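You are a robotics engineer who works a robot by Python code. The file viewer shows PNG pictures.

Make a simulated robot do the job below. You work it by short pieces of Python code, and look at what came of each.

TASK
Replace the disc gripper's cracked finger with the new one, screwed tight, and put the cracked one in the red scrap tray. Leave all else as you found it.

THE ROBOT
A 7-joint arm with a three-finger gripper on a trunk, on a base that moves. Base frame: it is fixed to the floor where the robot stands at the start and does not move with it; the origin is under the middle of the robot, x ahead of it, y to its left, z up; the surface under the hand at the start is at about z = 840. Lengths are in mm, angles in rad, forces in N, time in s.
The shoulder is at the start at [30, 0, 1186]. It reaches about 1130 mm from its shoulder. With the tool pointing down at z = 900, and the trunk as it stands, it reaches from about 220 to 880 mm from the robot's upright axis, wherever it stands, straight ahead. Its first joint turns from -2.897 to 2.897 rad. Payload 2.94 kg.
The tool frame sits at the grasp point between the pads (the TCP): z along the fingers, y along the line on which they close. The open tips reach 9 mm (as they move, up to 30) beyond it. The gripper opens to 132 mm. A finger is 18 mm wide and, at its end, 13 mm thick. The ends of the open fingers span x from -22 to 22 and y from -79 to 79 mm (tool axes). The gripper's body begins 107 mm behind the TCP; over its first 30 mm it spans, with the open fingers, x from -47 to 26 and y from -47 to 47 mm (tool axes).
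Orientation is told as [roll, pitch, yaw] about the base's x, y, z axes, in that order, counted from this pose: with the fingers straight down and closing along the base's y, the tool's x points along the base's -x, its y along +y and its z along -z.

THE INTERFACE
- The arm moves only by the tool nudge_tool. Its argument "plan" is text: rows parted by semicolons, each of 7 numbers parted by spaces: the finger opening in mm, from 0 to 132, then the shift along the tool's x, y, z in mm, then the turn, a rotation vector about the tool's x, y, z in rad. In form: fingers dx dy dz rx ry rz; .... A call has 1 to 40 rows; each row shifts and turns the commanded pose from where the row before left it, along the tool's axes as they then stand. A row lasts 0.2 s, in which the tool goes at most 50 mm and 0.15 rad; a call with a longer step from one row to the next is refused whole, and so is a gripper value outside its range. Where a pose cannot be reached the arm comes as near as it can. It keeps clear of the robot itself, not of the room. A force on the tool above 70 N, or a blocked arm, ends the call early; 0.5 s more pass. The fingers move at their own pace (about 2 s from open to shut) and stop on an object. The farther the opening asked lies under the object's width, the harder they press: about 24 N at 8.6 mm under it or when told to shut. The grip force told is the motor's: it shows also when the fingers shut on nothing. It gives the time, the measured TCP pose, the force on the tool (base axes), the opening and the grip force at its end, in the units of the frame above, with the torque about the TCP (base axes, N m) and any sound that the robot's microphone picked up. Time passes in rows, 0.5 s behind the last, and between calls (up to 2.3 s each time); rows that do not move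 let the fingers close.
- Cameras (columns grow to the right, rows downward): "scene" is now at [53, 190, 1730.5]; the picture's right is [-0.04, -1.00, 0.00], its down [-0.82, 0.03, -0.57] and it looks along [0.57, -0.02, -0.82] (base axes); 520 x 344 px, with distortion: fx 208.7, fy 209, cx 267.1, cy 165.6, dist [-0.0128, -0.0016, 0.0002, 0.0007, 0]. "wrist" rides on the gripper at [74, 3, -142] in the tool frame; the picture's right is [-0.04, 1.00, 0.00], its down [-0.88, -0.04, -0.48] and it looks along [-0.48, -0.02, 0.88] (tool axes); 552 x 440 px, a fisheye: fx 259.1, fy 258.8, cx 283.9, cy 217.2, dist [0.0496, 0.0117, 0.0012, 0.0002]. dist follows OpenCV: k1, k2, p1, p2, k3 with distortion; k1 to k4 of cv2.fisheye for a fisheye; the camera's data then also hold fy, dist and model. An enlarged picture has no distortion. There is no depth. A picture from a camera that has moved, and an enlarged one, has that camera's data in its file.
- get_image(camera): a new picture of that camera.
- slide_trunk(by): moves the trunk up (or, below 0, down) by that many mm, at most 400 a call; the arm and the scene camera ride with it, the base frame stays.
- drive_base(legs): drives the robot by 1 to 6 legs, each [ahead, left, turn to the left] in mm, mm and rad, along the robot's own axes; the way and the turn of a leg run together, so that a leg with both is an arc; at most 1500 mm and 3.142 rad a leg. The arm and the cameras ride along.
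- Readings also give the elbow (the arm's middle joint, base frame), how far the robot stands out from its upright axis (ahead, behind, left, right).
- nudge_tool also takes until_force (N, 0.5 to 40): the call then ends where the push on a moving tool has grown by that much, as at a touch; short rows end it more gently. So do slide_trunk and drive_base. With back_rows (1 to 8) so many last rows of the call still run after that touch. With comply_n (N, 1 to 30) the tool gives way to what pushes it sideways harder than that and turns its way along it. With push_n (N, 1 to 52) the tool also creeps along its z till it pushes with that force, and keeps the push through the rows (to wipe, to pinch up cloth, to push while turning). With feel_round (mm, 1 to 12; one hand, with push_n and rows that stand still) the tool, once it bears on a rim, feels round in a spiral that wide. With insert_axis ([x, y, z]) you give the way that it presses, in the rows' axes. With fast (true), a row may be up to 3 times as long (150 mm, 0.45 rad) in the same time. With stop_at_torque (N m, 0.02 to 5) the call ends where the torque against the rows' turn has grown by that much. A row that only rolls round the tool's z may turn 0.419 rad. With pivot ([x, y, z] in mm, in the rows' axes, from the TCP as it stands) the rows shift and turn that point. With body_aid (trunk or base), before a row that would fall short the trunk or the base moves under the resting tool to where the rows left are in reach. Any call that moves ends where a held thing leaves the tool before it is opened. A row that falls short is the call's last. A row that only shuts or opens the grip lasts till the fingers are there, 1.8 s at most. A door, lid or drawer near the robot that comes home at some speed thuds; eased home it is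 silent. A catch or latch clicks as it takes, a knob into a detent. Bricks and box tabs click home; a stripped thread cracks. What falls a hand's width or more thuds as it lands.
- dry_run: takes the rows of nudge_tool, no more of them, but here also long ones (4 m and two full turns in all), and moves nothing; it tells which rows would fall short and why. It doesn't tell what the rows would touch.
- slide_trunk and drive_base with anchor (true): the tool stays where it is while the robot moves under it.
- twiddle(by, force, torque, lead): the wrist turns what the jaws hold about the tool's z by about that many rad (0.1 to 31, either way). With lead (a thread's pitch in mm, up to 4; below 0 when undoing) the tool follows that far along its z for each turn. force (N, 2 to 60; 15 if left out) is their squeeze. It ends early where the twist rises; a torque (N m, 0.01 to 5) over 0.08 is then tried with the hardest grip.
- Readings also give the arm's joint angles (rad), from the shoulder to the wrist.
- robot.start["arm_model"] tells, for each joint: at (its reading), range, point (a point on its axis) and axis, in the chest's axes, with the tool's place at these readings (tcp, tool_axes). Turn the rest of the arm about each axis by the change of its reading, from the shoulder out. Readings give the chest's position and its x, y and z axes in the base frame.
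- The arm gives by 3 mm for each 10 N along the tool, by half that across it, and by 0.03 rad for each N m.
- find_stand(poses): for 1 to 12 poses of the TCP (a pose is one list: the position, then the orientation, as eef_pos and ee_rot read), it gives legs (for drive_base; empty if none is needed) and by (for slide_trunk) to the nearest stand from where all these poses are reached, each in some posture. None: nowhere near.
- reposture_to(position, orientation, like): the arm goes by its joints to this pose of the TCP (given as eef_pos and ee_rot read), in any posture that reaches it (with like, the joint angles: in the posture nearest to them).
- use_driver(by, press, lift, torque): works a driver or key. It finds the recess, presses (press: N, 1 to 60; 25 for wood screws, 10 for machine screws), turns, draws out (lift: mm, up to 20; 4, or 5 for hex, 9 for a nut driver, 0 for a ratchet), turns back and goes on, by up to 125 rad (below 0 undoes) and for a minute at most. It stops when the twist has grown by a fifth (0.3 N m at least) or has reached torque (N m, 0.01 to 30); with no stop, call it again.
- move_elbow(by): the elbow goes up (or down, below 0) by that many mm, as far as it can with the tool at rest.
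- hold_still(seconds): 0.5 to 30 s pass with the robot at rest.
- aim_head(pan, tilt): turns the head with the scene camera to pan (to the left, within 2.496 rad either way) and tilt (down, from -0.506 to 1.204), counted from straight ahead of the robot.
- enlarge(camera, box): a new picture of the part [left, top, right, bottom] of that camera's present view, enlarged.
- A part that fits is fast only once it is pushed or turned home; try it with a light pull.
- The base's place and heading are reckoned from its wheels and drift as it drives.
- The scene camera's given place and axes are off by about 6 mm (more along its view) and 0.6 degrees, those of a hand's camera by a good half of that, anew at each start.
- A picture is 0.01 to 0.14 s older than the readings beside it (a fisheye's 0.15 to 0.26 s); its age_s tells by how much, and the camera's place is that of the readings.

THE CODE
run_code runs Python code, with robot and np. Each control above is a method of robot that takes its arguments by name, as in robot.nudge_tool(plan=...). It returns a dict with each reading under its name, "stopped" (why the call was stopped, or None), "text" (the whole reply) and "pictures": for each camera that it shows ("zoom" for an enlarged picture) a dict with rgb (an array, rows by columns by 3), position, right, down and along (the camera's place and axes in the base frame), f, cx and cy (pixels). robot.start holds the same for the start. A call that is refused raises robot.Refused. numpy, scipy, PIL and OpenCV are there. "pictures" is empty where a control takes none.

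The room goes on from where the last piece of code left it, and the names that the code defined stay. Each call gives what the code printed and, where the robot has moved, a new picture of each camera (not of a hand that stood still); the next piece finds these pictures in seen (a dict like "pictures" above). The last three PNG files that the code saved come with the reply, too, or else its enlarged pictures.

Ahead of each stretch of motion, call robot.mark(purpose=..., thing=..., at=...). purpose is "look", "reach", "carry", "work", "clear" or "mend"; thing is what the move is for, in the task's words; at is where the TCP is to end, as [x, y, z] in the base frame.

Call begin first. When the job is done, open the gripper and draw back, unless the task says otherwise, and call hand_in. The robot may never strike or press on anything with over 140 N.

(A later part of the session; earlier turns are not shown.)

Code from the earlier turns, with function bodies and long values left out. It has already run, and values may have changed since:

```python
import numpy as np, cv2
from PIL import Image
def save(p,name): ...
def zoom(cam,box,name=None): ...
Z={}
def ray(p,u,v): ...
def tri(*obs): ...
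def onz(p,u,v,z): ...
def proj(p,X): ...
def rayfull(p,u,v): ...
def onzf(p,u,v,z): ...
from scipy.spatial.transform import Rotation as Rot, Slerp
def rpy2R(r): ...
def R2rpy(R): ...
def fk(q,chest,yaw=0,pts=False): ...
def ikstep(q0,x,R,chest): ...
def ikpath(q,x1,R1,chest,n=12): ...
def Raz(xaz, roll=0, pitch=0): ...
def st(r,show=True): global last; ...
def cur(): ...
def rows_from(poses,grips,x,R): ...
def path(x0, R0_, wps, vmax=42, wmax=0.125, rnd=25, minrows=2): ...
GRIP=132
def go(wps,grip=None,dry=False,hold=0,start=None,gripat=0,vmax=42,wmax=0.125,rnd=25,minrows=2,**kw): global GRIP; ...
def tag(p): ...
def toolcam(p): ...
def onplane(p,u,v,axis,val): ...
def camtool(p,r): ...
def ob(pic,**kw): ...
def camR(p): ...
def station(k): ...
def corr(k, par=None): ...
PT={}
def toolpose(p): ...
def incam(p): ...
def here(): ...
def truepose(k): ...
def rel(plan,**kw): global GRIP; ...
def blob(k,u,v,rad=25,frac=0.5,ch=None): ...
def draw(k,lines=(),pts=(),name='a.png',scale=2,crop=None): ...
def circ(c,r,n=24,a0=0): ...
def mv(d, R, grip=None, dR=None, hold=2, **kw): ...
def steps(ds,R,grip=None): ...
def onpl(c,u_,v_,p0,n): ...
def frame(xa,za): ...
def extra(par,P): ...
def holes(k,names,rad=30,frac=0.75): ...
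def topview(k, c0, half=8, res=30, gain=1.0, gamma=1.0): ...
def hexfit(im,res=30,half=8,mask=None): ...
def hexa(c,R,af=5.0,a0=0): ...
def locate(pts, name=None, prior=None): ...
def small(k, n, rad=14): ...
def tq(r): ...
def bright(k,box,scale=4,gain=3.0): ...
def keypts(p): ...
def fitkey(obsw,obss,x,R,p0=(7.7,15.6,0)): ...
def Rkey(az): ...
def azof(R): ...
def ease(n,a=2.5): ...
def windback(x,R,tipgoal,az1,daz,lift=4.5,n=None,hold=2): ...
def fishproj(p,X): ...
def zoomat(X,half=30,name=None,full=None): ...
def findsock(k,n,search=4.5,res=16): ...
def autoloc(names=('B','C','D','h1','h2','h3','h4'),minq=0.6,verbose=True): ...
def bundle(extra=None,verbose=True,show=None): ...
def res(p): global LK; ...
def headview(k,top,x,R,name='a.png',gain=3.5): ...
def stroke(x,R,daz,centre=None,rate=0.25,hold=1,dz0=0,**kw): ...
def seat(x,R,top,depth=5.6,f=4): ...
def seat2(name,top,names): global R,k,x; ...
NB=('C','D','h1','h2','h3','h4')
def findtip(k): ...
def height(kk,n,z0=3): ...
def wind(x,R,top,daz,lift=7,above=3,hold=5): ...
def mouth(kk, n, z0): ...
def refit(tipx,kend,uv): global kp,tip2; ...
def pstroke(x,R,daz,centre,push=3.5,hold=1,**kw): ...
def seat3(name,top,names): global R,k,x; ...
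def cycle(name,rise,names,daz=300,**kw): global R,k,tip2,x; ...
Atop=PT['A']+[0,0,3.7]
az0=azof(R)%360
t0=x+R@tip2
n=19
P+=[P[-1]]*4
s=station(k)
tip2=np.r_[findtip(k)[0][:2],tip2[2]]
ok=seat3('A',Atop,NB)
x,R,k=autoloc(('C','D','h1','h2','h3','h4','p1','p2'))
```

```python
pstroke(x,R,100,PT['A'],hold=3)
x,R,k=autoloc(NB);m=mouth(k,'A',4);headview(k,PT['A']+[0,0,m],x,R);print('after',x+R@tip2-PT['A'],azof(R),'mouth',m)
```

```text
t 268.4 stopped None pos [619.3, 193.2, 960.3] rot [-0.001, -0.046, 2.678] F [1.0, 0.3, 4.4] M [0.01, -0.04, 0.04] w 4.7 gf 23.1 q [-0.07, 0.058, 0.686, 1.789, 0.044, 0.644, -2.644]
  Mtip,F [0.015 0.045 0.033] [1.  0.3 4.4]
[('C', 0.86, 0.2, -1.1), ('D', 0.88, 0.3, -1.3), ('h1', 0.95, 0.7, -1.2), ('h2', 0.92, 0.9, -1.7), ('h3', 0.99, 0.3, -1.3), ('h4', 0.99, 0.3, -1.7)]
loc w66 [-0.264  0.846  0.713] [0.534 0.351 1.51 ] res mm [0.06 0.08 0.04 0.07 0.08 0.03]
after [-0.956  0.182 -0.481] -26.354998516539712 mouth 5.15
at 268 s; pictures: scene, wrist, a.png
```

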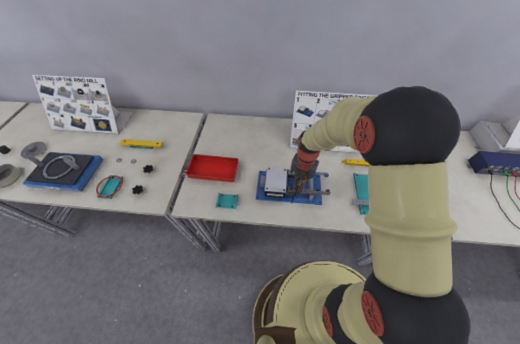

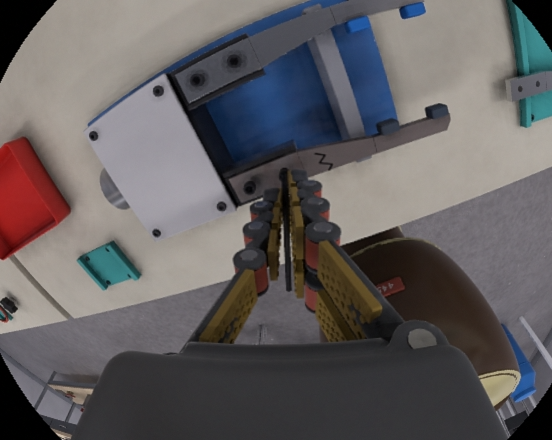

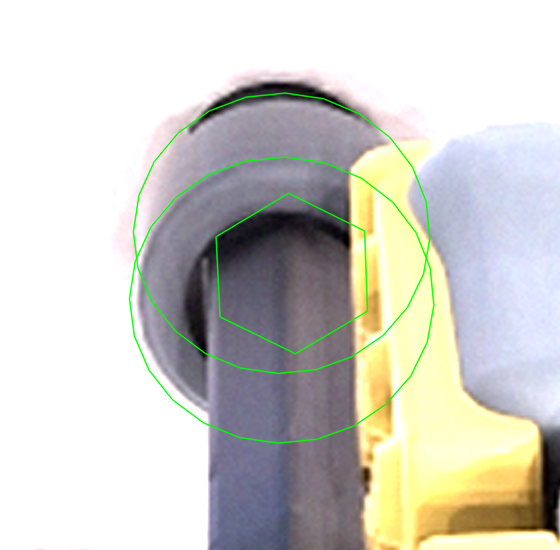

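```python
robot.mark(purpose='carry',thing='hex key',at=list(PT['y4']+[0,0,-13]-Rkey(83.2)@tip2))
r=rel(steps([[0.5,-0.1,2],[0.2,0,3],[0,0,5],[0,0,7],[0,0,5],[0,0,0],[0,0,0],[0,0,0]],R,0))
x,R,k=autoloc(NB,verbose=False);print(x+R@tip2-PT['A'],findtip(k))
s=station(k);Z[s+'_A']=zoomat(PT['A'],name='b.png',half=30);print(height(s+'_A','A',4));Z['s33_z']=zoom('scene',[283,176,313,196],'c.png')
Z[s+'_end']=zoom('wrist',[258,262,318,322],'a.png')
```

```text
t 270.1 stopped None pos [619.7, 193.4, 980.3] rot [-0.002, -0.048, 2.677] F [0.6, 0.0, -0.8] M [0.01, -0.05, -0.02] w 4.7 gf 22.6 q [-0.072, 0.03, 0.665, 1.798, 0.042, 0.686, -2.639]
[-0.77   0.933 19.971] (array([12.085, -0.382, 46.866]), 10.5)
(array([-0.107, -0.2  ,  3.625]), 0.8380789160728455)
at 270 s; pictures: scene, wrist, b.png, c.png, a.png
```

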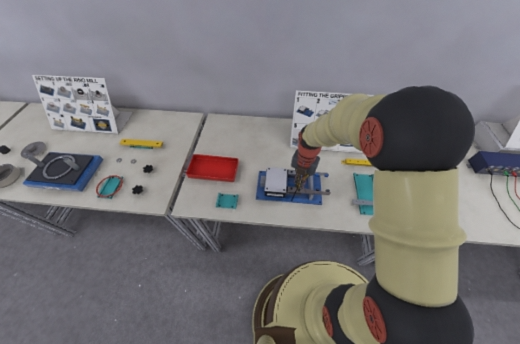

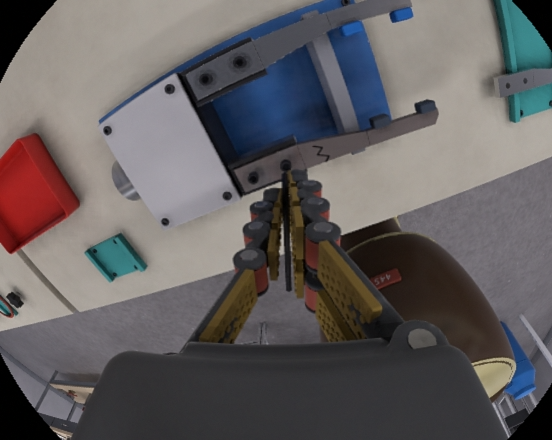

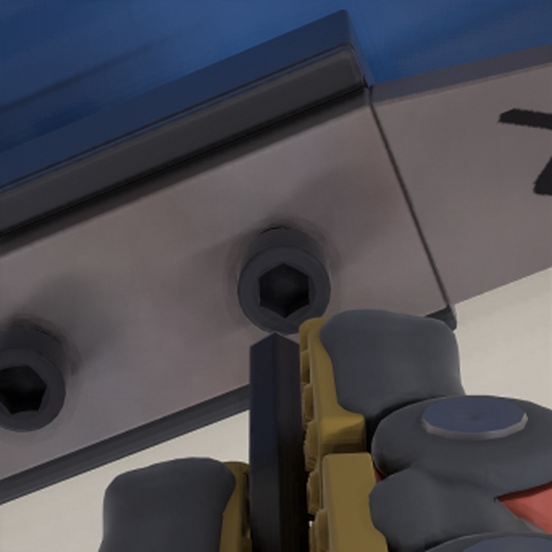

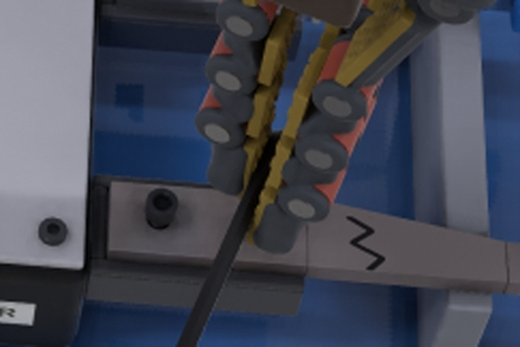

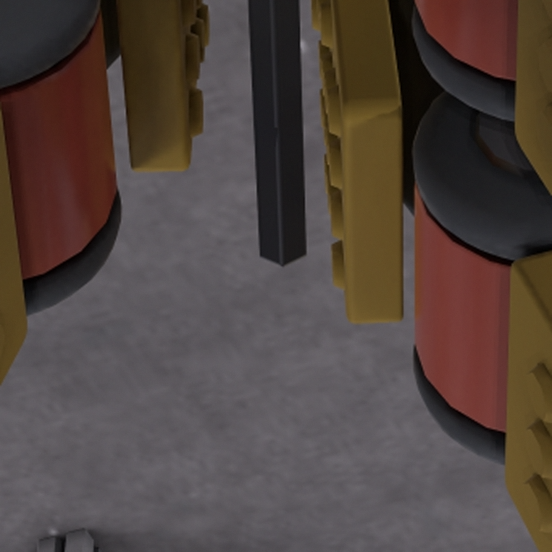

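```python
tip2=np.r_[findtip(k)[0][:2],46.4]
az0=azof(R)%360;Rp=Rkey(83.2);xp=PT['y4']+[0,0,7]-Rp@tip2
def flow(x0,R0_,az1,via,x1,Rfun=Raz,daz=None,vmax=45,wmax=0.3,hold=4,grip=None,gripat=0.0,rotspan=(0.05,0.95)):
    # smooth curve through via points with the yaw spread along it
    global GRIP
    from scipy.interpolate import PchipInterpolator
    X=np.array([x0]+list(via)+[x1],float);L=np.r_[0,np.cumsum(np.linalg.norm(np.diff(X,axis=0),axis=1)**0.8)];f=PchipInterpolator(L/L[-1],X)
    ss=np.linspace(0,1,400);arc=np.r_[0,np.cumsum(np.linalg.norm(np.diff(f(ss),axis=0),axis=1))]
    az0=azof(R0_);daz=((az1-az0+180)%360-180) if daz is None else daz
    tilt=Rot.from_matrix(R0_@Rfun(az0).T).as_rotvec()
    n=int(max(arc[-1]/vmax,abs(np.radians(daz))/wmax/(rotspan[1]-rotspan[0])))+4;P=[]
    for e in ease(n,4):
        w=np.clip((e-rotspan[0])/(rotspan[1]-rotspan[0]),0,1)
        P.append((f(np.interp(e*arc[-1],arc,ss)),Rot.from_rotvec(tilt*(1-w)).as_matrix()@Rfun(az0+daz*w)))
    P+=[P[-1]]*hold;g=GRIP if grip is None else grip;G=[GRIP if i<gripat*n else g for i in range(len(P))];GRIP=g
    big=max(np.linalg.norm(Rot.from_matrix(a[1].T@b[1]).as_rotvec()) for a,b in zip([(x0,R0_)]+P[:-1],P))>0.149
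    kw=dict(fast=True) if big else {}
    return st(robot.nudge_tool(plan=rows_from(P,G,x0,R0_),**kw))
GRIP=0
r=flow(x,R,83.2,[np.array([650,120,1000]),np.array([770,-170,975]),xp+[0,0,22]],xp,Rfun=Rkey,daz=83.2-az0,wmax=0.26,vmax=36)
NY=('y1','y2','y3','t3','t4')
x,R,k=autoloc(NY);print(x+R@tip2-PT['y4'],azof(R));headview(k,PT['y4'],x,R,gain=1.3);
```

```text
t 276.2 stopped None pos [804.6, -244.6, 908.7] rot [-0.001, -0.049, -1.695] F [0.2, 0.0, 0.5] M [0.01, 0.0, -0.01] w 4.7 gf 22.3 q [0.539, 0.794, 0.393, 1.002, -0.056, 0.929, 1.187]
[('y2', 0.91, -1.0, -0.2), ('y3', 0.83, -0.9, 0.1), ('t3', 0.93, -1.2, -0.5), ('t4', 0.95, -0.5, -0.3)]
loc w68 [ 0.831 -0.05   0.383] [ 1.06  -0.69  -0.736] res mm [0.02 0.21 0.48 0.34]
[-1.594 -1.388  7.734] 83.01530333288925
at 276 s; pictures: scene, wrist, a.png
```

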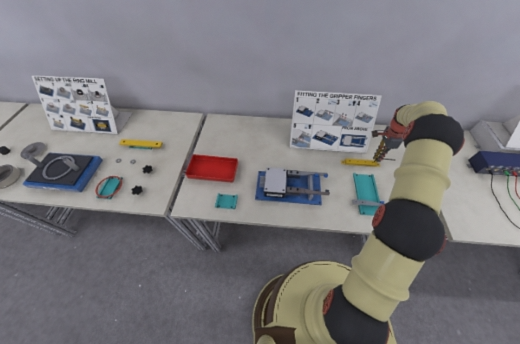

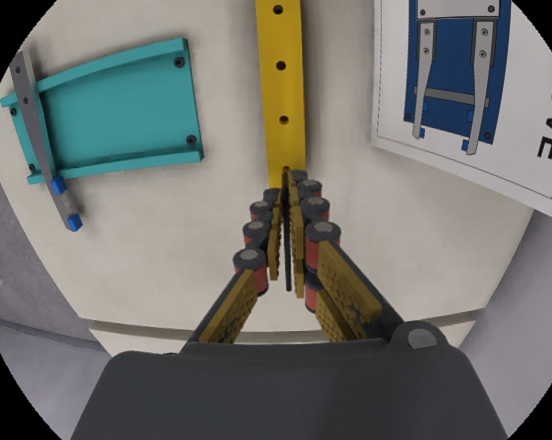

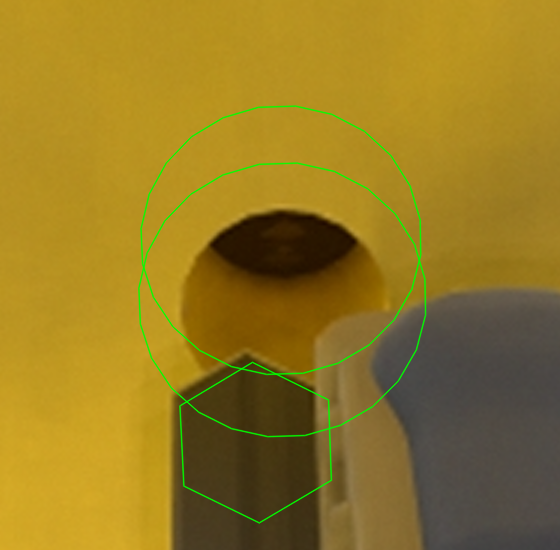

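```python
d=PT['y4']+[0,-0.25,0]-(x+R@tip2)
r=rel(steps([[d[0]*.6,d[1]*.6,-3],[d[0]*.4,d[1]*.4,-2.5],[0,0,-1],[0,0,-1.2],[0,0,-1.5]]+[[0,0,-3]]*3+[[0,0,-1.2]]*4,R,0),until_force=3)
x,R,k=autoloc(NY,verbose=False);print(x+R@tip2-PT['y4'],azof(R));headview(k,PT['y4'],x,R,gain=1.3);
```

```text
t 279.2 stopped stopped in row 12: the force on the tool changed by as much as was asked; the commanded pose now lies on the row's line, as far along as the tool got pos [807.4, -244.3, 888.8] rot [-0.001, -0.049, -1.695] F [-0.2, -0.3, 0.2] M [0.0, -0.02, -0.02] w 4.7 gf 22.7 q [0.538, 0.827, 0.396, 0.983, -0.056, 0.909, 1.19]
[  0.623  -0.469 -12.787] 83.01069921295829
at 279 s; pictures: scene, wrist, a.png
```

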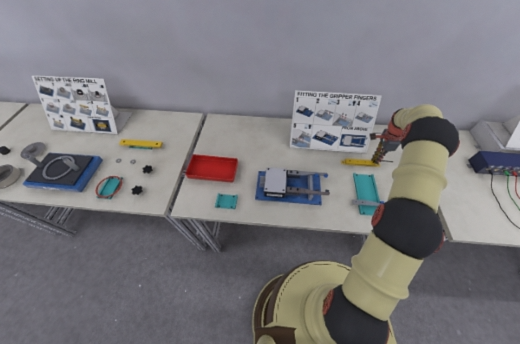

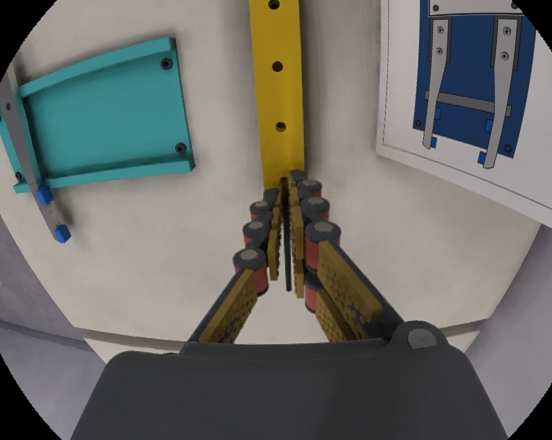

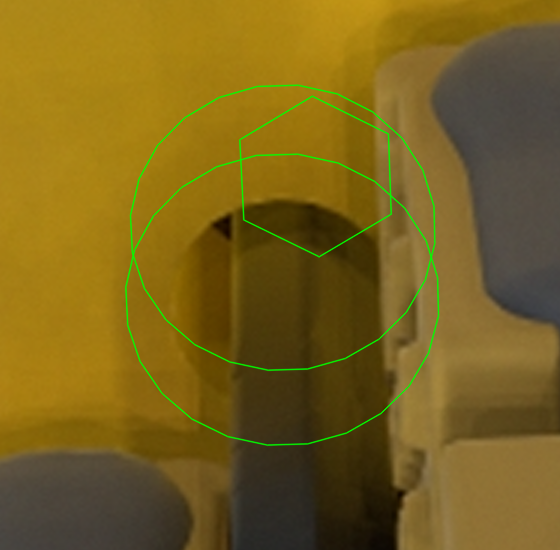

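```python
robot.mark(purpose='clear',thing='hex key',at=list(x+[0,0,30]))
r=rel('17 0 0 0 0 0 0;17 0 0 0 0 0 0')
Z['s70_yel']=zoom('scene',[345,140,399,176],'c.png')
AZ=83.4;Rs=Raz(AZ);scrT=np.array([0,0.9,22.7])   # head's top in the tool frame
Atop=PT['A']+[0,0,3.8];xa=Atop+[0,0,14]-Rs@scrT
robot.mark(purpose='reach',thing="first screw of the cracked finger",at=list(Atop-Rs@scrT))
r=flow(x,R,AZ,[x+[0,0,22],x+[-8,25,60],np.array([700,20,985]),xa+[3,-12,14]],xa,vmax=42)
x,R,k=autoloc(NB);print(x+R@scrT-Atop,azof(R));s=station(k)
Z[s+'_A']=zoomat(Atop,name='a.png',half=35);print(height(s+'_A','A',3.8));Z['s71_yel']=zoom('scene',[345,140,399,176],'c.png')
```

```text
t 280.2 stopped None pos [807.6, -244.3, 888.7] rot [-0.003, -0.049, -1.695] F [-0.5, 0.1, -0.9] M [0.0, -0.01, -0.04] w 16.7 gf 0.1 q [0.538, 0.829, 0.396, 0.983, -0.054, 0.911, 1.19]
t 284.9 stopped None pos [629.3, 188.0, 950.4] rot [-0.001, -0.01, -1.691] F [0.6, 0.1, 0.5] M [0.02, 0.0, 0.03] w 16.7 gf 0.0 q [-0.08, 0.075, 0.686, 1.792, -0.016, 0.586, 1.784]
[('C', 0.91, 1.7, -1.3), ('D', 0.9, 1.7, -1.3), ('h1', 0.92, 1.7, -1.3), ('h3', 0.99, 1.7, -1.3)]
loc w70 [-1.622  1.282  0.061] [ 0.159  0.411 -0.183] res mm [0.05 0.02 0.04 0.03]
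[ 1.475  1.542 10.68 ] 83.16567634170087
(array([-0.091,  0.015,  4.452]), 0.8422120213508606)
at 285 s; pictures: scene, wrist, a.png, c.png
```

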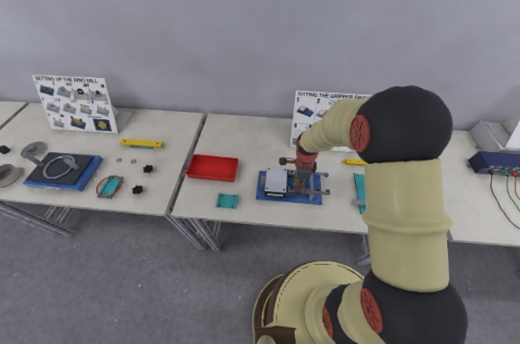

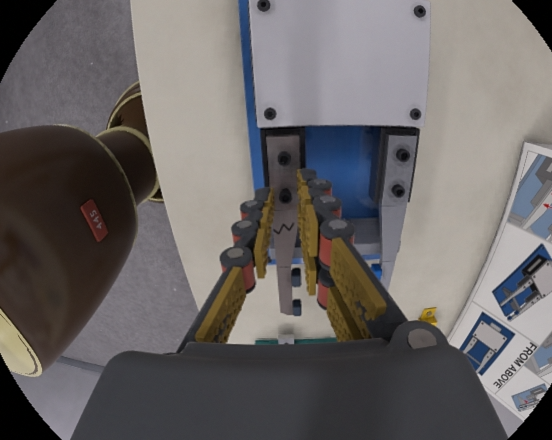

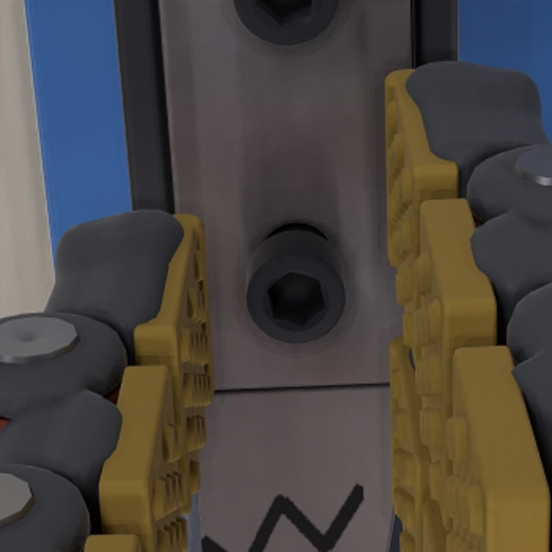

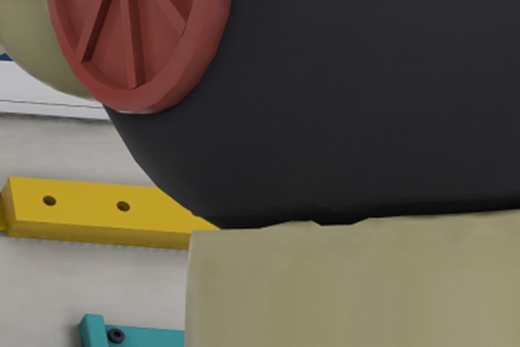

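```python
Atop=PT['A']+[0,-0.15,4.0]
d=Atop-(x+R@scrT)
r=rel(steps([d*[.5,.5,.3],d*[.4,.4,.35],d*[.1,.1,.25],d*[0,0,.1]]+[[0,0,0]]*4,R,17),until_force=5)
x,R,k=autoloc(NB,verbose=False);print('head in tool',R.T@(Atop-x),azof(R));s=station(k)
Z[s+'_A']=zoomat(Atop,name='a.png',half=35)
```

```text
t 286.7 stopped None pos [628.1, 187.1, 940.1] rot [-0.001, -0.01, -1.693] F [-0.4, 0.2, -0.7] M [-0.03, 0.0, -0.01] w 16.7 gf 0.2 q [-0.077, 0.087, 0.698, 1.792, -0.016, 0.564, 1.782]
head in tool [ 2.344  0.534 22.073] 83.13684604682174
at 287 s; pictures: scene, wrist, a.png
```

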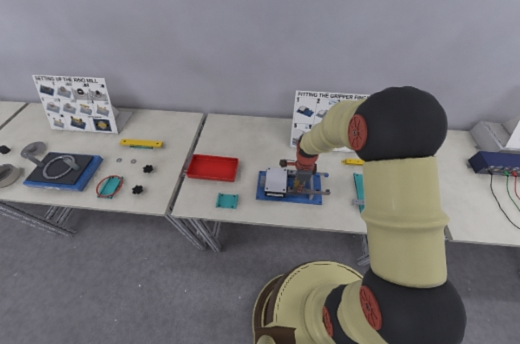

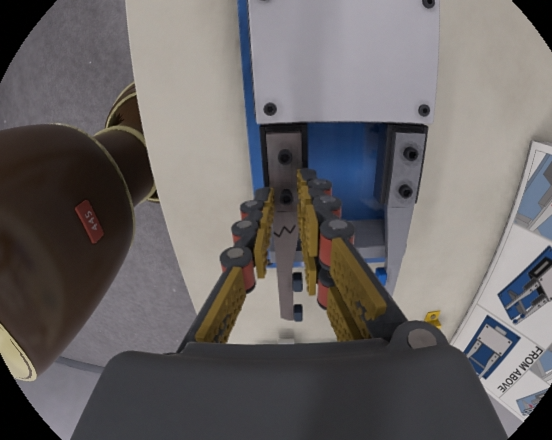

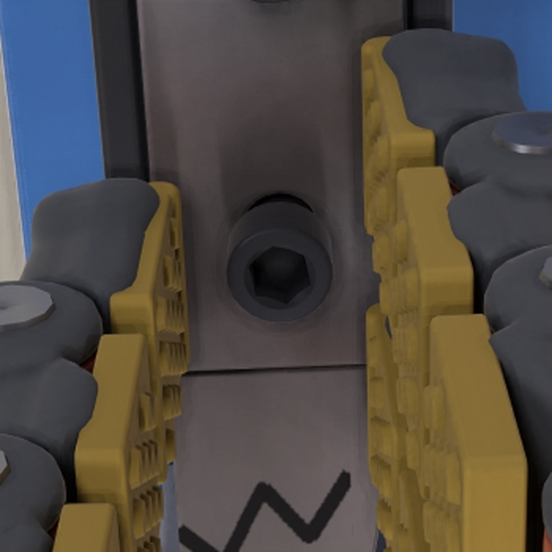

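```python
def trim(goalT,X,names,tol=0.55,n=3):
    # bring the base point X to goalT in the tool frame by small slow steps
    global x,R,k
    for i in range(n):
        e=R.T@(X-x)-goalT
        if np.abs(e[:2]).max()<tol and abs(e[2])<0.9: break
        m=max(3,int(np.linalg.norm(e)/0.6));r=rel(';'.join(['%.2f %.3f %.3f %.3f 0 0 0'%(GRIP,*(e/m))]*m+['%.2f 0 0 0 0 0 0'%GRIP]*3))
        x,R,k=autoloc(names,verbose=False);print('  trim',e,'->',R.T@(X-x)-goalT)
    return R.T@(X-x)
print(trim(scrT,Atop,NB,n=2))
Z[station(k)+'_A']=zoomat(Atop,name='a.png',half=35)
```

```text
t 288.2 stopped None pos [627.0, 189.3, 940.8] rot [-0.001, -0.01, -1.693] F [-0.1, -0.5, 0.0] M [0.0, -0.01, -0.01] w 16.7 gf 0.1 q [-0.08, 0.084, 0.696, 1.794, -0.016, 0.565, 1.785]
  trim [ 2.344 -0.366 -0.627] -> [0.474 0.647 1.065]
t 289.5 stopped None pos [627.0, 189.6, 940.2] rot [-0.001, -0.01, -1.693] F [-0.2, -0.4, -0.3] M [-0.03, 0.01, 0.04] w 16.7 gf 0.1 q [-0.082, 0.087, 0.698, 1.791, -0.016, 0.564, 1.787]
  trim [0.474 0.647 1.065] -> [-0.514 -0.083 -0.297]
[-0.514  0.817 22.403]
at 290 s; pictures: scene, wrist, a.png
```

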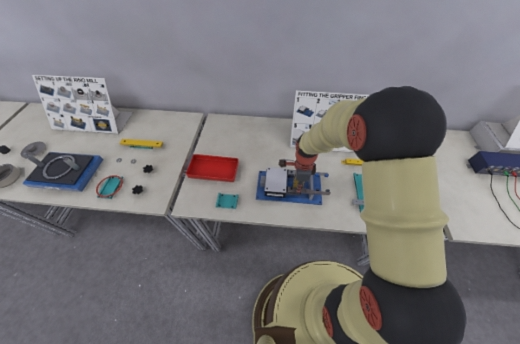

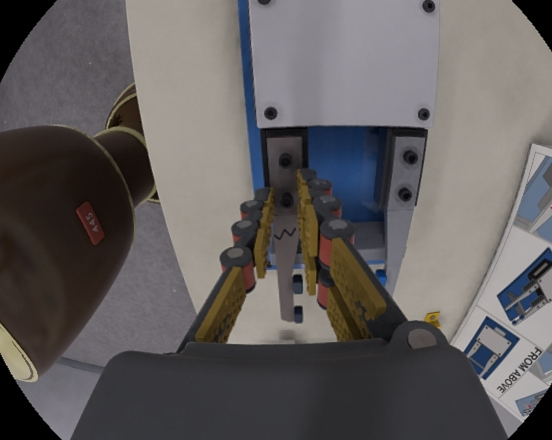

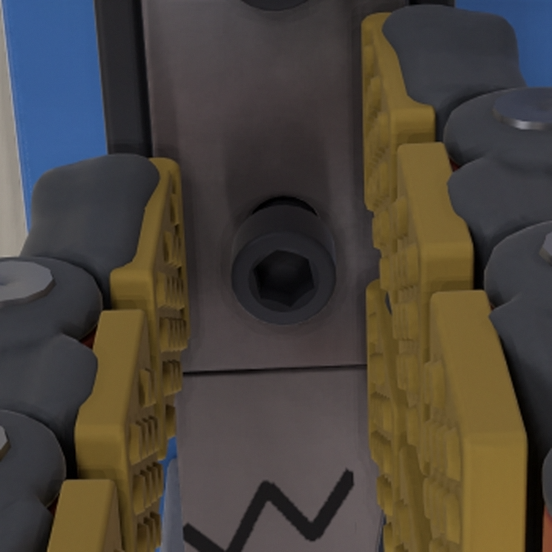

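```python
r=rel('4 0 0 0 0 0 0;4 0 0 0 0 0 0;4 0 0 0 0 0 0;4 0 0 0 0 0 0')
x,R,k=autoloc(NB,verbose=False);Z[station(k)+'_A']=zoom('wrist',[257,165,317,225],'a.png');print(R.T@(Atop-x))
```

```text
t 290.9 stopped None pos [628.2, 189.4, 940.9] rot [-0.004, -0.003, -1.692] F [-2.4, -1.1, 2.3] M [-0.03, 0.03, -0.02] w 5.8 gf 4.6 q [-0.079, 0.087, 0.696, 1.791, -0.003, 0.567, 1.773]
[-0.093  1.147 23.219]
at 291 s; pictures: scene, wrist, a.png
```

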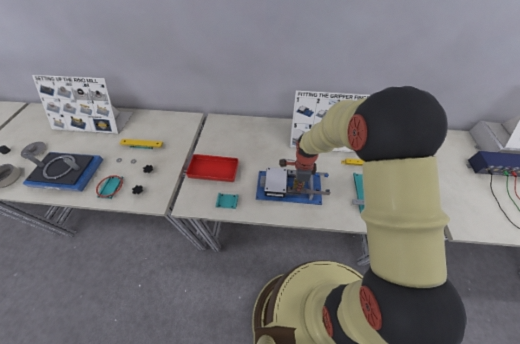

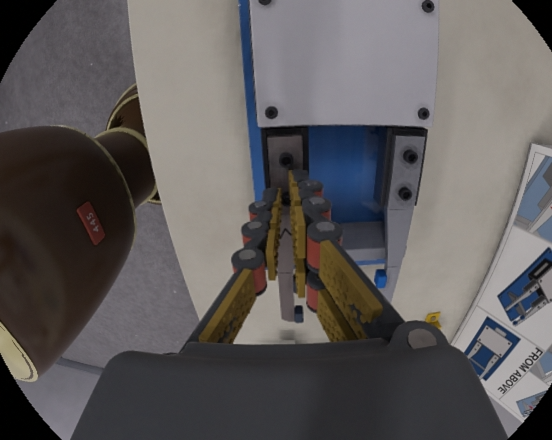

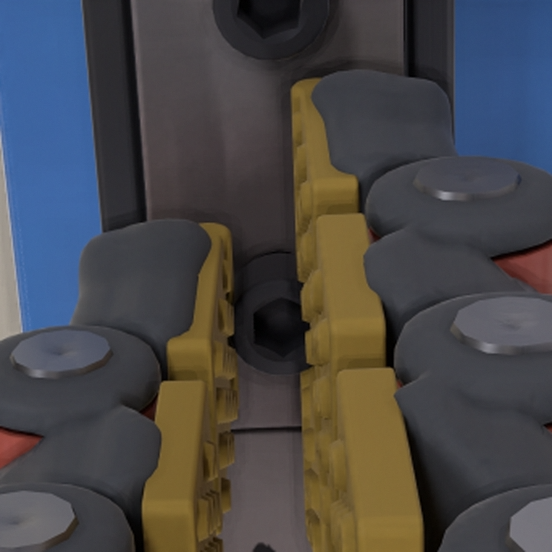

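```python
robot.mark(purpose='carry',thing="first screw of the cracked finger",at=list(PT['y2']+[0,0,7]-Rs@scrT))
r=rel('4 0 -0.7 -0.5 0 0 0;4 0 0 -1.5 0 0 0;4 0 0 -2 0 0 0;4 0 0 -3 0 0 0;4 0 0 -4 0 0 0;4 0 0 -5 0 0 0;4 0 0 -4 0 0 0',until_force=5)
x,R,k=autoloc(NB,verbose=False);Z[station(k)+'_A']=zoom('wrist',[257,165,317,225],'a.png');print(R.T@(Atop-x));Z['s75_z']=zoom('scene',[283,176,313,196],'c.png')
```

```text
t 292.7 stopped None pos [626.4, 190.0, 961.4] rot [-0.002, -0.001, -1.692] F [0.3, -0.3, -0.5] M [-0.02, -0.01, 0.02] w 5.8 gf 5.0 q [-0.079, 0.056, 0.675, 1.805, -0.002, 0.606, 1.77]
[-1.164  1.983 40.592]
at 293 s; pictures: scene, wrist, a.png, c.png
```

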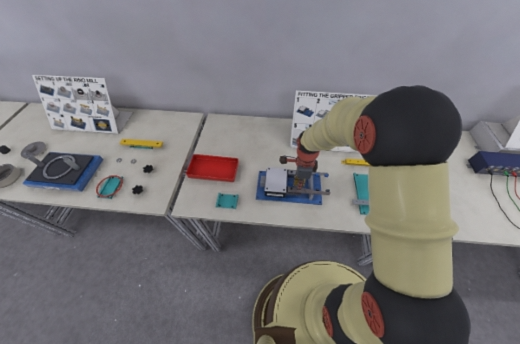

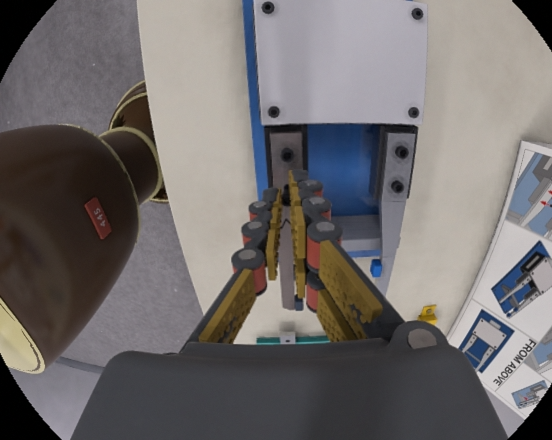

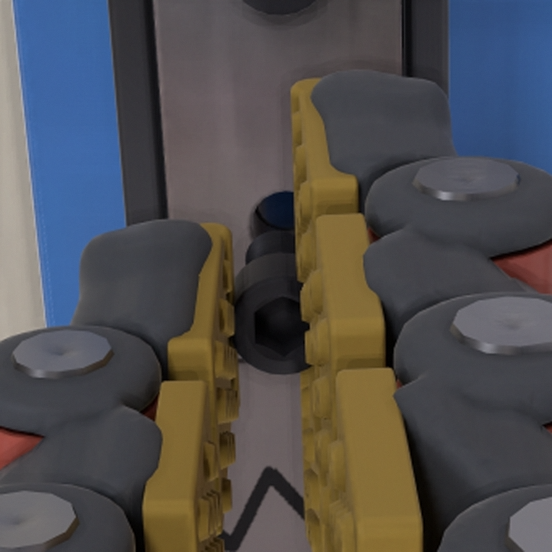

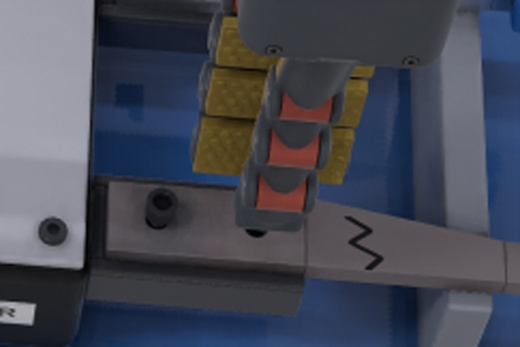

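```python
kk=station(k)+'_A';T=incam(Z[kk])
print('head',onplane(T,286.5,326.5,2,23.2),'shank far edge',onplane(T,279,231,2,40.7),'shank left',onplane(T,246,258,2,40.7))
def screwview(kk,top,name='a.png',gain=3,extra=(),axis=(0,0,1),sc=3):
    T=incam(Z[kk]);im=np.clip(cv2.resize(Z[kk]['rgb'].astype(np.float32),None,fx=sc,fy=sc,interpolation=cv2.INTER_CUBIC)*gain,0,255).astype(np.uint8);ax=np.array(axis,float)
    f=lambda X:tuple(int(round(16*((a+.5)*sc-.5))) for a in proj(T,X))
    for L,col in [(circ(top,4.85),(0,255,0)),(circ(top+6*ax,4.85),(0,255,0)),(circ(top+17.5*ax,2.9),(0,255,255))]+[(e,(255,0,0)) for e in extra]:
        for a,b in zip(L[:-1],L[1:]): cv2.line(im,f(a),f(b),col,1,cv2.LINE_AA,4)
    u,v=(proj(T,top+8*ax)*sc).astype(int);im=im[max(0,v-380):v+330,max(0,u-260):u+260];Image.fromarray(im).save(name)
hT=onplane(T,286.5,326.5,2,23.2);screwview(kk,hT)
```

```text
head [ 0.6  1.7 23.2] shank far edge [ 2.7  1.3 40.7] shank left [ 0.1 -2.  40.7]
at 293 s; pictures: a.png
```

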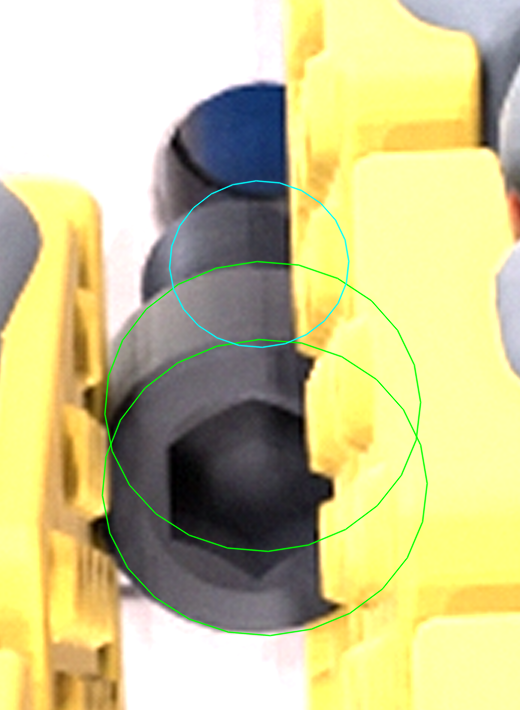

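```python
stip=np.array([-0.3,0.9,41.0])
xg=PT['y2']+[0,0,5]-Rs@stip
r=flow(x,R,AZ,[x+[5,-25,14],np.array([740,-20,965]),xg+[-4,10,30]],xg,vmax=42)
NY2=('y1','y3','t3','t4','p1','n2','n1','t2')
x,R,k=autoloc(NY2);print(x+R@stip-PT['y2'],azof(R))
kk=station(k)+'_A';Z[kk]=zoom('wrist',[257,160,317,220])
def tcirc(X,r): return [R.T@(p-x) for p in circ(X,r)]
screwview(kk,hT,gain=1.6,extra=[tcirc(PT['y2'],3.5)],axis=(-.05,-.045,1))
```

```text
t 297.1 stopped None pos [814.5, -152.2, 904.9] rot [0.001, -0.003, -1.681] F [0.0, -0.4, -0.4] M [0.01, 0.01, 0.03] w 5.8 gf 4.1 q [0.438, 0.712, 0.449, 1.094, -0.002, 0.88, 1.244]
[('y1', 0.83, 0.8, 2.1), ('y3', 0.75, 0.5, 1.2), ('t3', 0.96, 0.3, 1.0), ('t4', 0.95, 1.0, 1.5), ('n2', 0.61, 0.1, 2.0), ('n1', 0.57, -0.2, 2.0), ('t2', 0.99, -0.8, 1.7)]
loc w76 [-1.141 -2.105 -0.473] [ 2.225 -1.473  1.05 ] res mm [0.54 0.15 0.17 0.55 0.23 0.17]
[-1.14  -0.156  8.018] 83.7604994979048
at 297 s; pictures: scene, wrist, a.png
```

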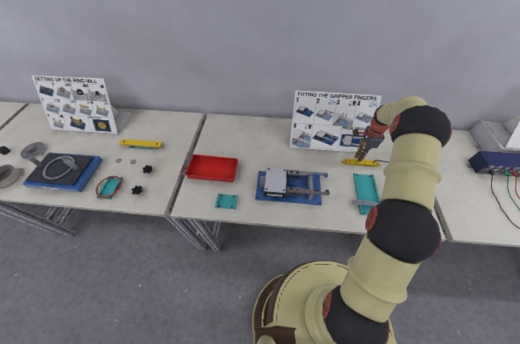

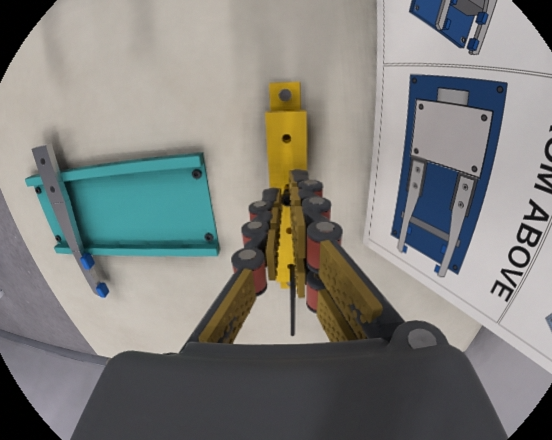

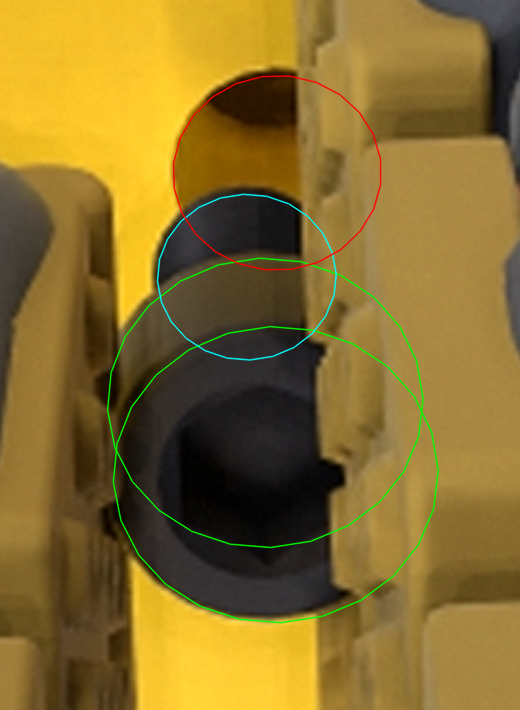

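```python
stip=np.array([-0.15,0.8,41.0])
d=PT['y2']+[0,0.15,1.5]-(x+R@stip)
r=rel(steps([d*[.4,.4,.3],d*[.4,.4,.3],d*[.2,.2,.25],d*[0,0,.15]]+[[0,0,0]]*3,R),until_force=2.5)
x,R,k=autoloc(NY2,verbose=False);print(x+R@stip-PT['y2'],azof(R))
kk=station(k)+'_A';Z[kk]=zoom('wrist',[257,160,317,220])
screwview(kk,hT,gain=1.6,extra=[tcirc(PT['y2'],3.5)],axis=(-.043,-.05,1))
```

```text
t 298.7 stopped None pos [816.3, -153.8, 898.1] rot [0.001, -0.001, -1.683] F [0.3, 0.9, 0.5] M [0.01, 0.01, 0.0] w 5.8 gf 4.7 q [0.438, 0.726, 0.447, 1.086, -0.002, 0.876, 1.246]
[1.301 1.196 2.034] 83.68081843362478
at 299 s; pictures: scene, wrist, a.png
```

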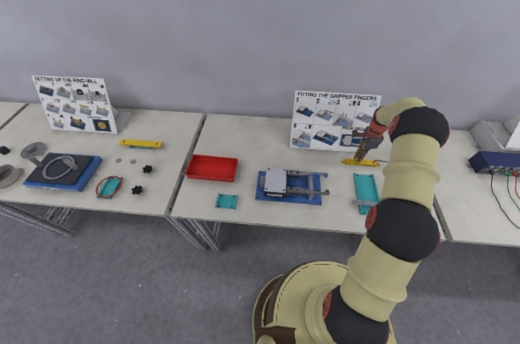

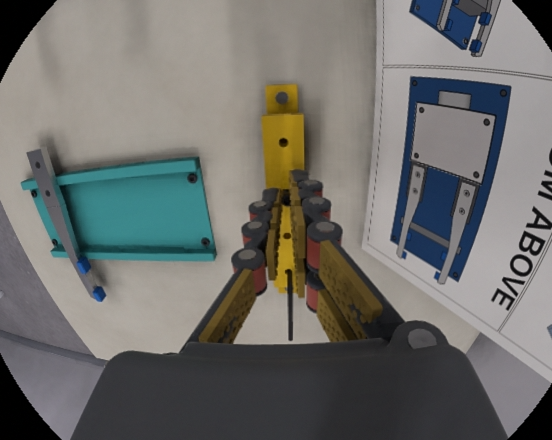

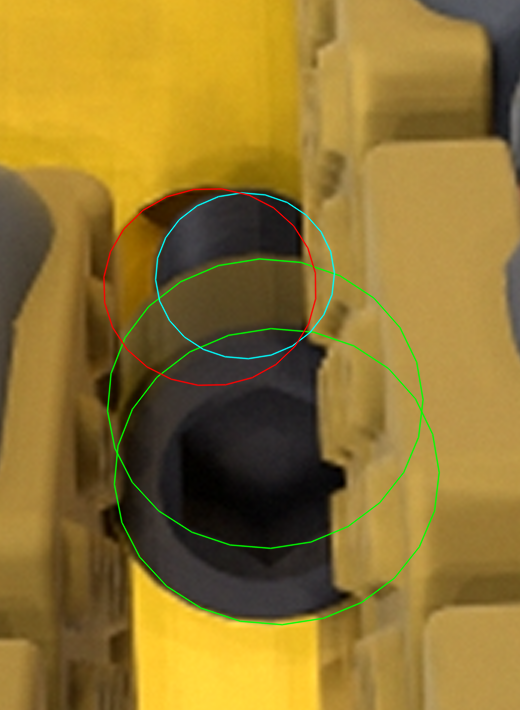

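```python
print(trim(stip+[0,0,1.8],PT['y2']+[0,0.1,0],NY2,tol=0.4,n=3))
kk=station(k)+'_A';Z[kk]=zoom('wrist',[257,160,317,220])
screwview(kk,hT,gain=1.6,extra=[tcirc(PT['y2'],3.5)],axis=(-.043,-.05,1))
```

```text
t 300.0 stopped None pos [813.9, -154.0, 898.3] rot [0.001, -0.001, -1.683] F [0.2, 0.0, -0.2] M [-0.03, -0.01, 0.02] w 5.8 gf 4.6 q [0.44, 0.724, 0.449, 1.089, -0.002, 0.874, 1.244]
  trim [-1.236 -1.176  0.23 ] -> [-0.376  0.421 -0.122]
t 301.3 stopped None pos [817.8, -153.5, 896.5] rot [0.001, -0.001, -1.683] F [0.2, -0.5, -0.6] M [0.02, 0.02, 0.01] w 5.8 gf 4.3 q [0.44, 0.726, 0.447, 1.084, -0.002, 0.876, 1.244]
  trim [-0.376  0.421 -0.122] -> [-0.452 -0.754 -0.062]
t 302.6 stopped None pos [813.9, -155.5, 897.9] rot [0.001, -0.001, -1.683] F [-0.6, -0.7, -0.5] M [0.0, -0.01, -0.01] w 5.8 gf 4.5 q [0.442, 0.723, 0.449, 1.089, -0.002, 0.874, 1.243]
  trim [-0.452 -0.754 -0.062] -> [0.735 0.965 0.496]
[ 0.585  1.765 43.296]
at 303 s; pictures: scene, wrist, a.png
```

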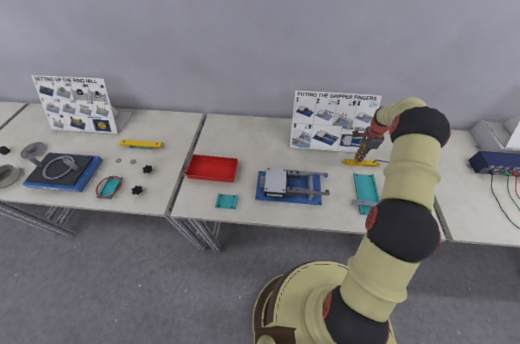

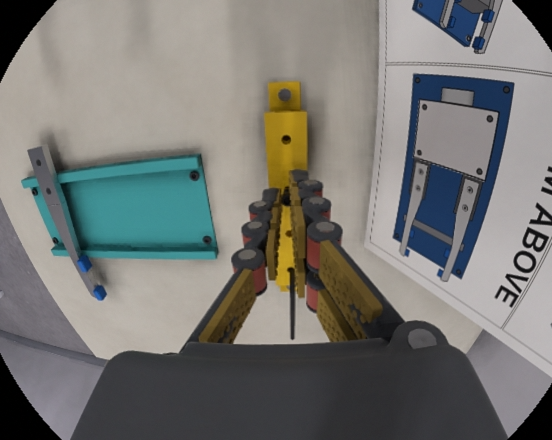

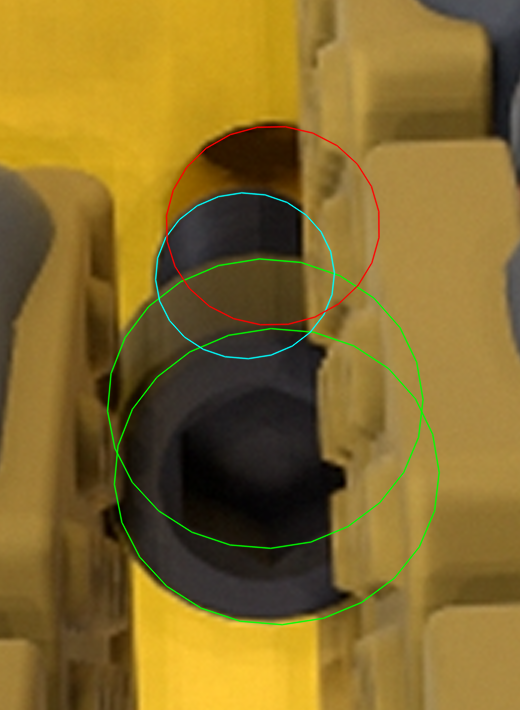

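```python
r=rel('4 0.2 0.25 0.3 0 0 0;4 0.1 0.15 0.6 0 0 0;4 0 0 0.8 0 0 0;4 0 0 0.8 0 0 0;4 0 0 0.8 0 0 0;4 0 0 1.2 0 0 0;4 0 0 2 0 0 0;4 0 0 2.5 0 0 0;4 0 0 2 0 0 0;4 0 0 1 0 0 0',until_force=2.5)
x,R,k=autoloc(NY2,verbose=False);print(x+R@stip-PT['y2'],azof(R))
kk=station(k)+'_A';Z[kk]=zoom('wrist',[257,160,317,220])
screwview(kk,hT,gain=1.6,extra=[tcirc(PT['y2'],3.5)],axis=(-.043,-.05,1))
```

```text
t 304.9 stopped None pos [816.4, -154.5, 885.8] rot [0.001, -0.001, -1.683] F [-0.3, 0.3, -0.1] M [0.01, -0.01, 0.04] w 5.4 gf 4.6 q [0.44, 0.74, 0.454, 1.08, -0.002, 0.86, 1.243]
[-0.22  -0.19  -9.367] 83.71784461440575
at 305 s; pictures: scene, wrist, a.png
```

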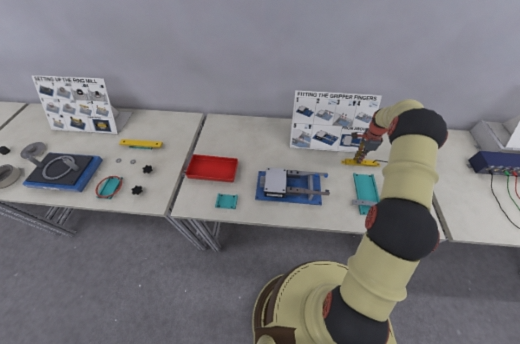

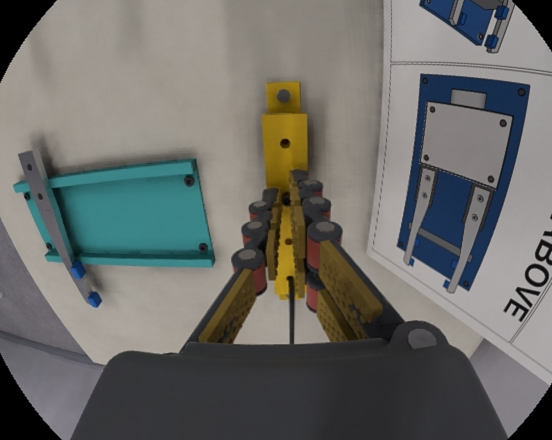

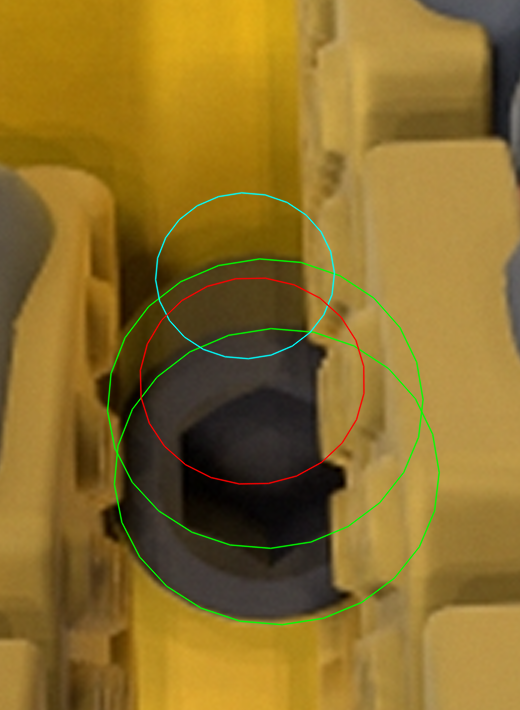

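```python
robot.mark(purpose='clear',thing="first screw of the cracked finger",at=list(x+[0,0,25]))
r=rel('4 0 0 1.2 0 0 0;17 0 0 0 0 0 0;17 0 0 0 0 0 0')
Z['w82_A']=zoom('wrist',[257,160,317,220],'b.png')
scrT=np.array([0,1.6,23.0])
Btop=PT['B']+[0,0,3.8];xa=Btop+[0,0,9]-Rs@scrT
robot.mark(purpose='reach',thing="second screw of the cracked finger",at=list(Btop-Rs@scrT))
r=flow(x+[0,0,-1.2],R,AZ,[x+[0,0,18],x+[-12,30,55],np.array([690,70,985]),xa+[3,-10,18]],xa,vmax=42)
x,R,k=autoloc(NB);print(R.T@(Btop-x)-scrT,azof(R));s=station(k)
Z[s+'_B']=zoomat(Btop,name='a.png',half=35);print(height(s+'_B','B',3.8));Z['s83_yel']=zoom('scene',[335,145,375,172],'c.png')
```

```text
t 306.0 stopped None pos [816.6, -155.4, 885.2] rot [-0.001, -0.001, -1.683] F [0.8, 0.1, 2.3] M [0.02, -0.02, 0.0] w 16.6 gf 0.1 q [0.442, 0.744, 0.454, 1.079, 0.0, 0.86, 1.243]
t 310.6 stopped None pos [632.8, 218.8, 944.5] rot [-0.002, -0.007, -1.691] F [-0.5, -0.1, 0.2] M [-0.03, 0.0, -0.03] w 16.6 gf 0.1 q [-0.141, 0.094, 0.688, 1.773, -0.01, 0.583, 1.838]
[('C', 0.91, -1.2, 0.4), ('D', 0.91, -1.2, 0.2), ('h1', 0.93, -0.6, -0.1), ('h2', 0.92, -0.6, -0.7), ('h3', 0.99, -1.1, -0.0), ('h4', 1.0, -1.0, -0.5)]
loc w82 [0.694 0.582 0.992] [-1.094  0.371  0.037] res mm [0.07 0.06 0.07 0.15 0.06 0.12]
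[-1.835 -2.186  5.712] 83.32669598672237
(array([ 0.314, -0.048,  4.154]), 0.8230211734771729)
at 311 s; pictures: scene, wrist, b.png, a.png, c.png
```

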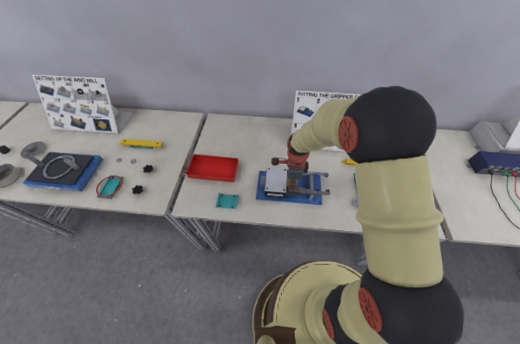

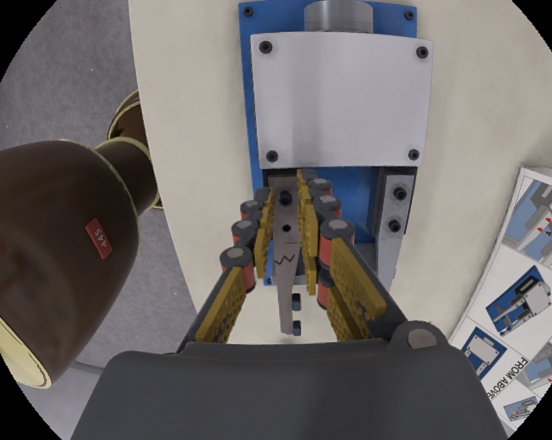

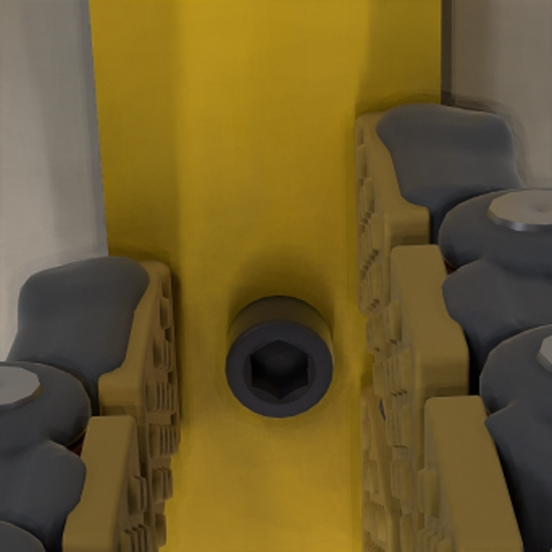

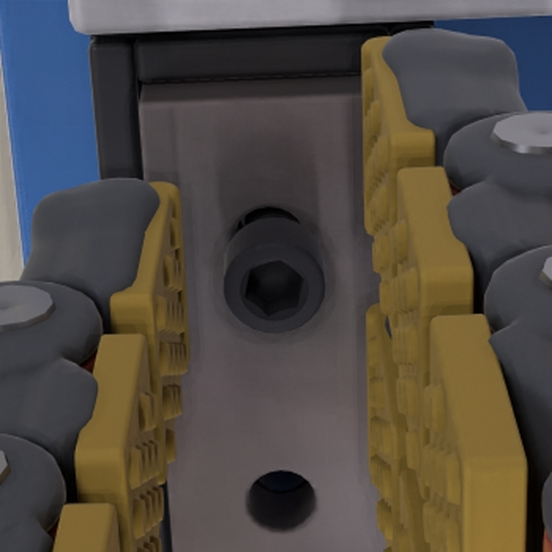

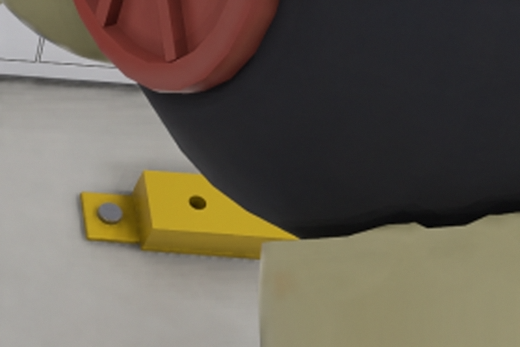

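```python
Btop=PT['B']+[0.25,-0.1,4.0]
e=R.T@(Btop-x)-scrT;e=e*[0.45,0.7,1]
r=rel(';'.join('17 %.2f %.2f %.2f 0 0 0'%tuple(e*w) for w in ([.35,.35,.3],[.35,.35,.3],[.3,.3,.25],[0,0,.15],[0,0,0],[0,0,0],[0,0,0])),until_force=5)
x,R,k=autoloc(NB,verbose=False);print(R.T@(Btop-x)-scrT)
Z[station(k)+'_B']=zoomat(Btop,name='a.png',half=35)
```

```text
t 312.3 stopped None pos [630.7, 218.0, 941.7] rot [-0.002, -0.007, -1.691] F [0.4, 0.0, -0.3] M [0.01, 0.01, 0.0] w 16.6 gf 0.0 q [-0.14, 0.096, 0.695, 1.777, -0.012, 0.572, 1.838]
[1.285 0.129 0.923]
at 312 s; pictures: scene, wrist, a.png
```

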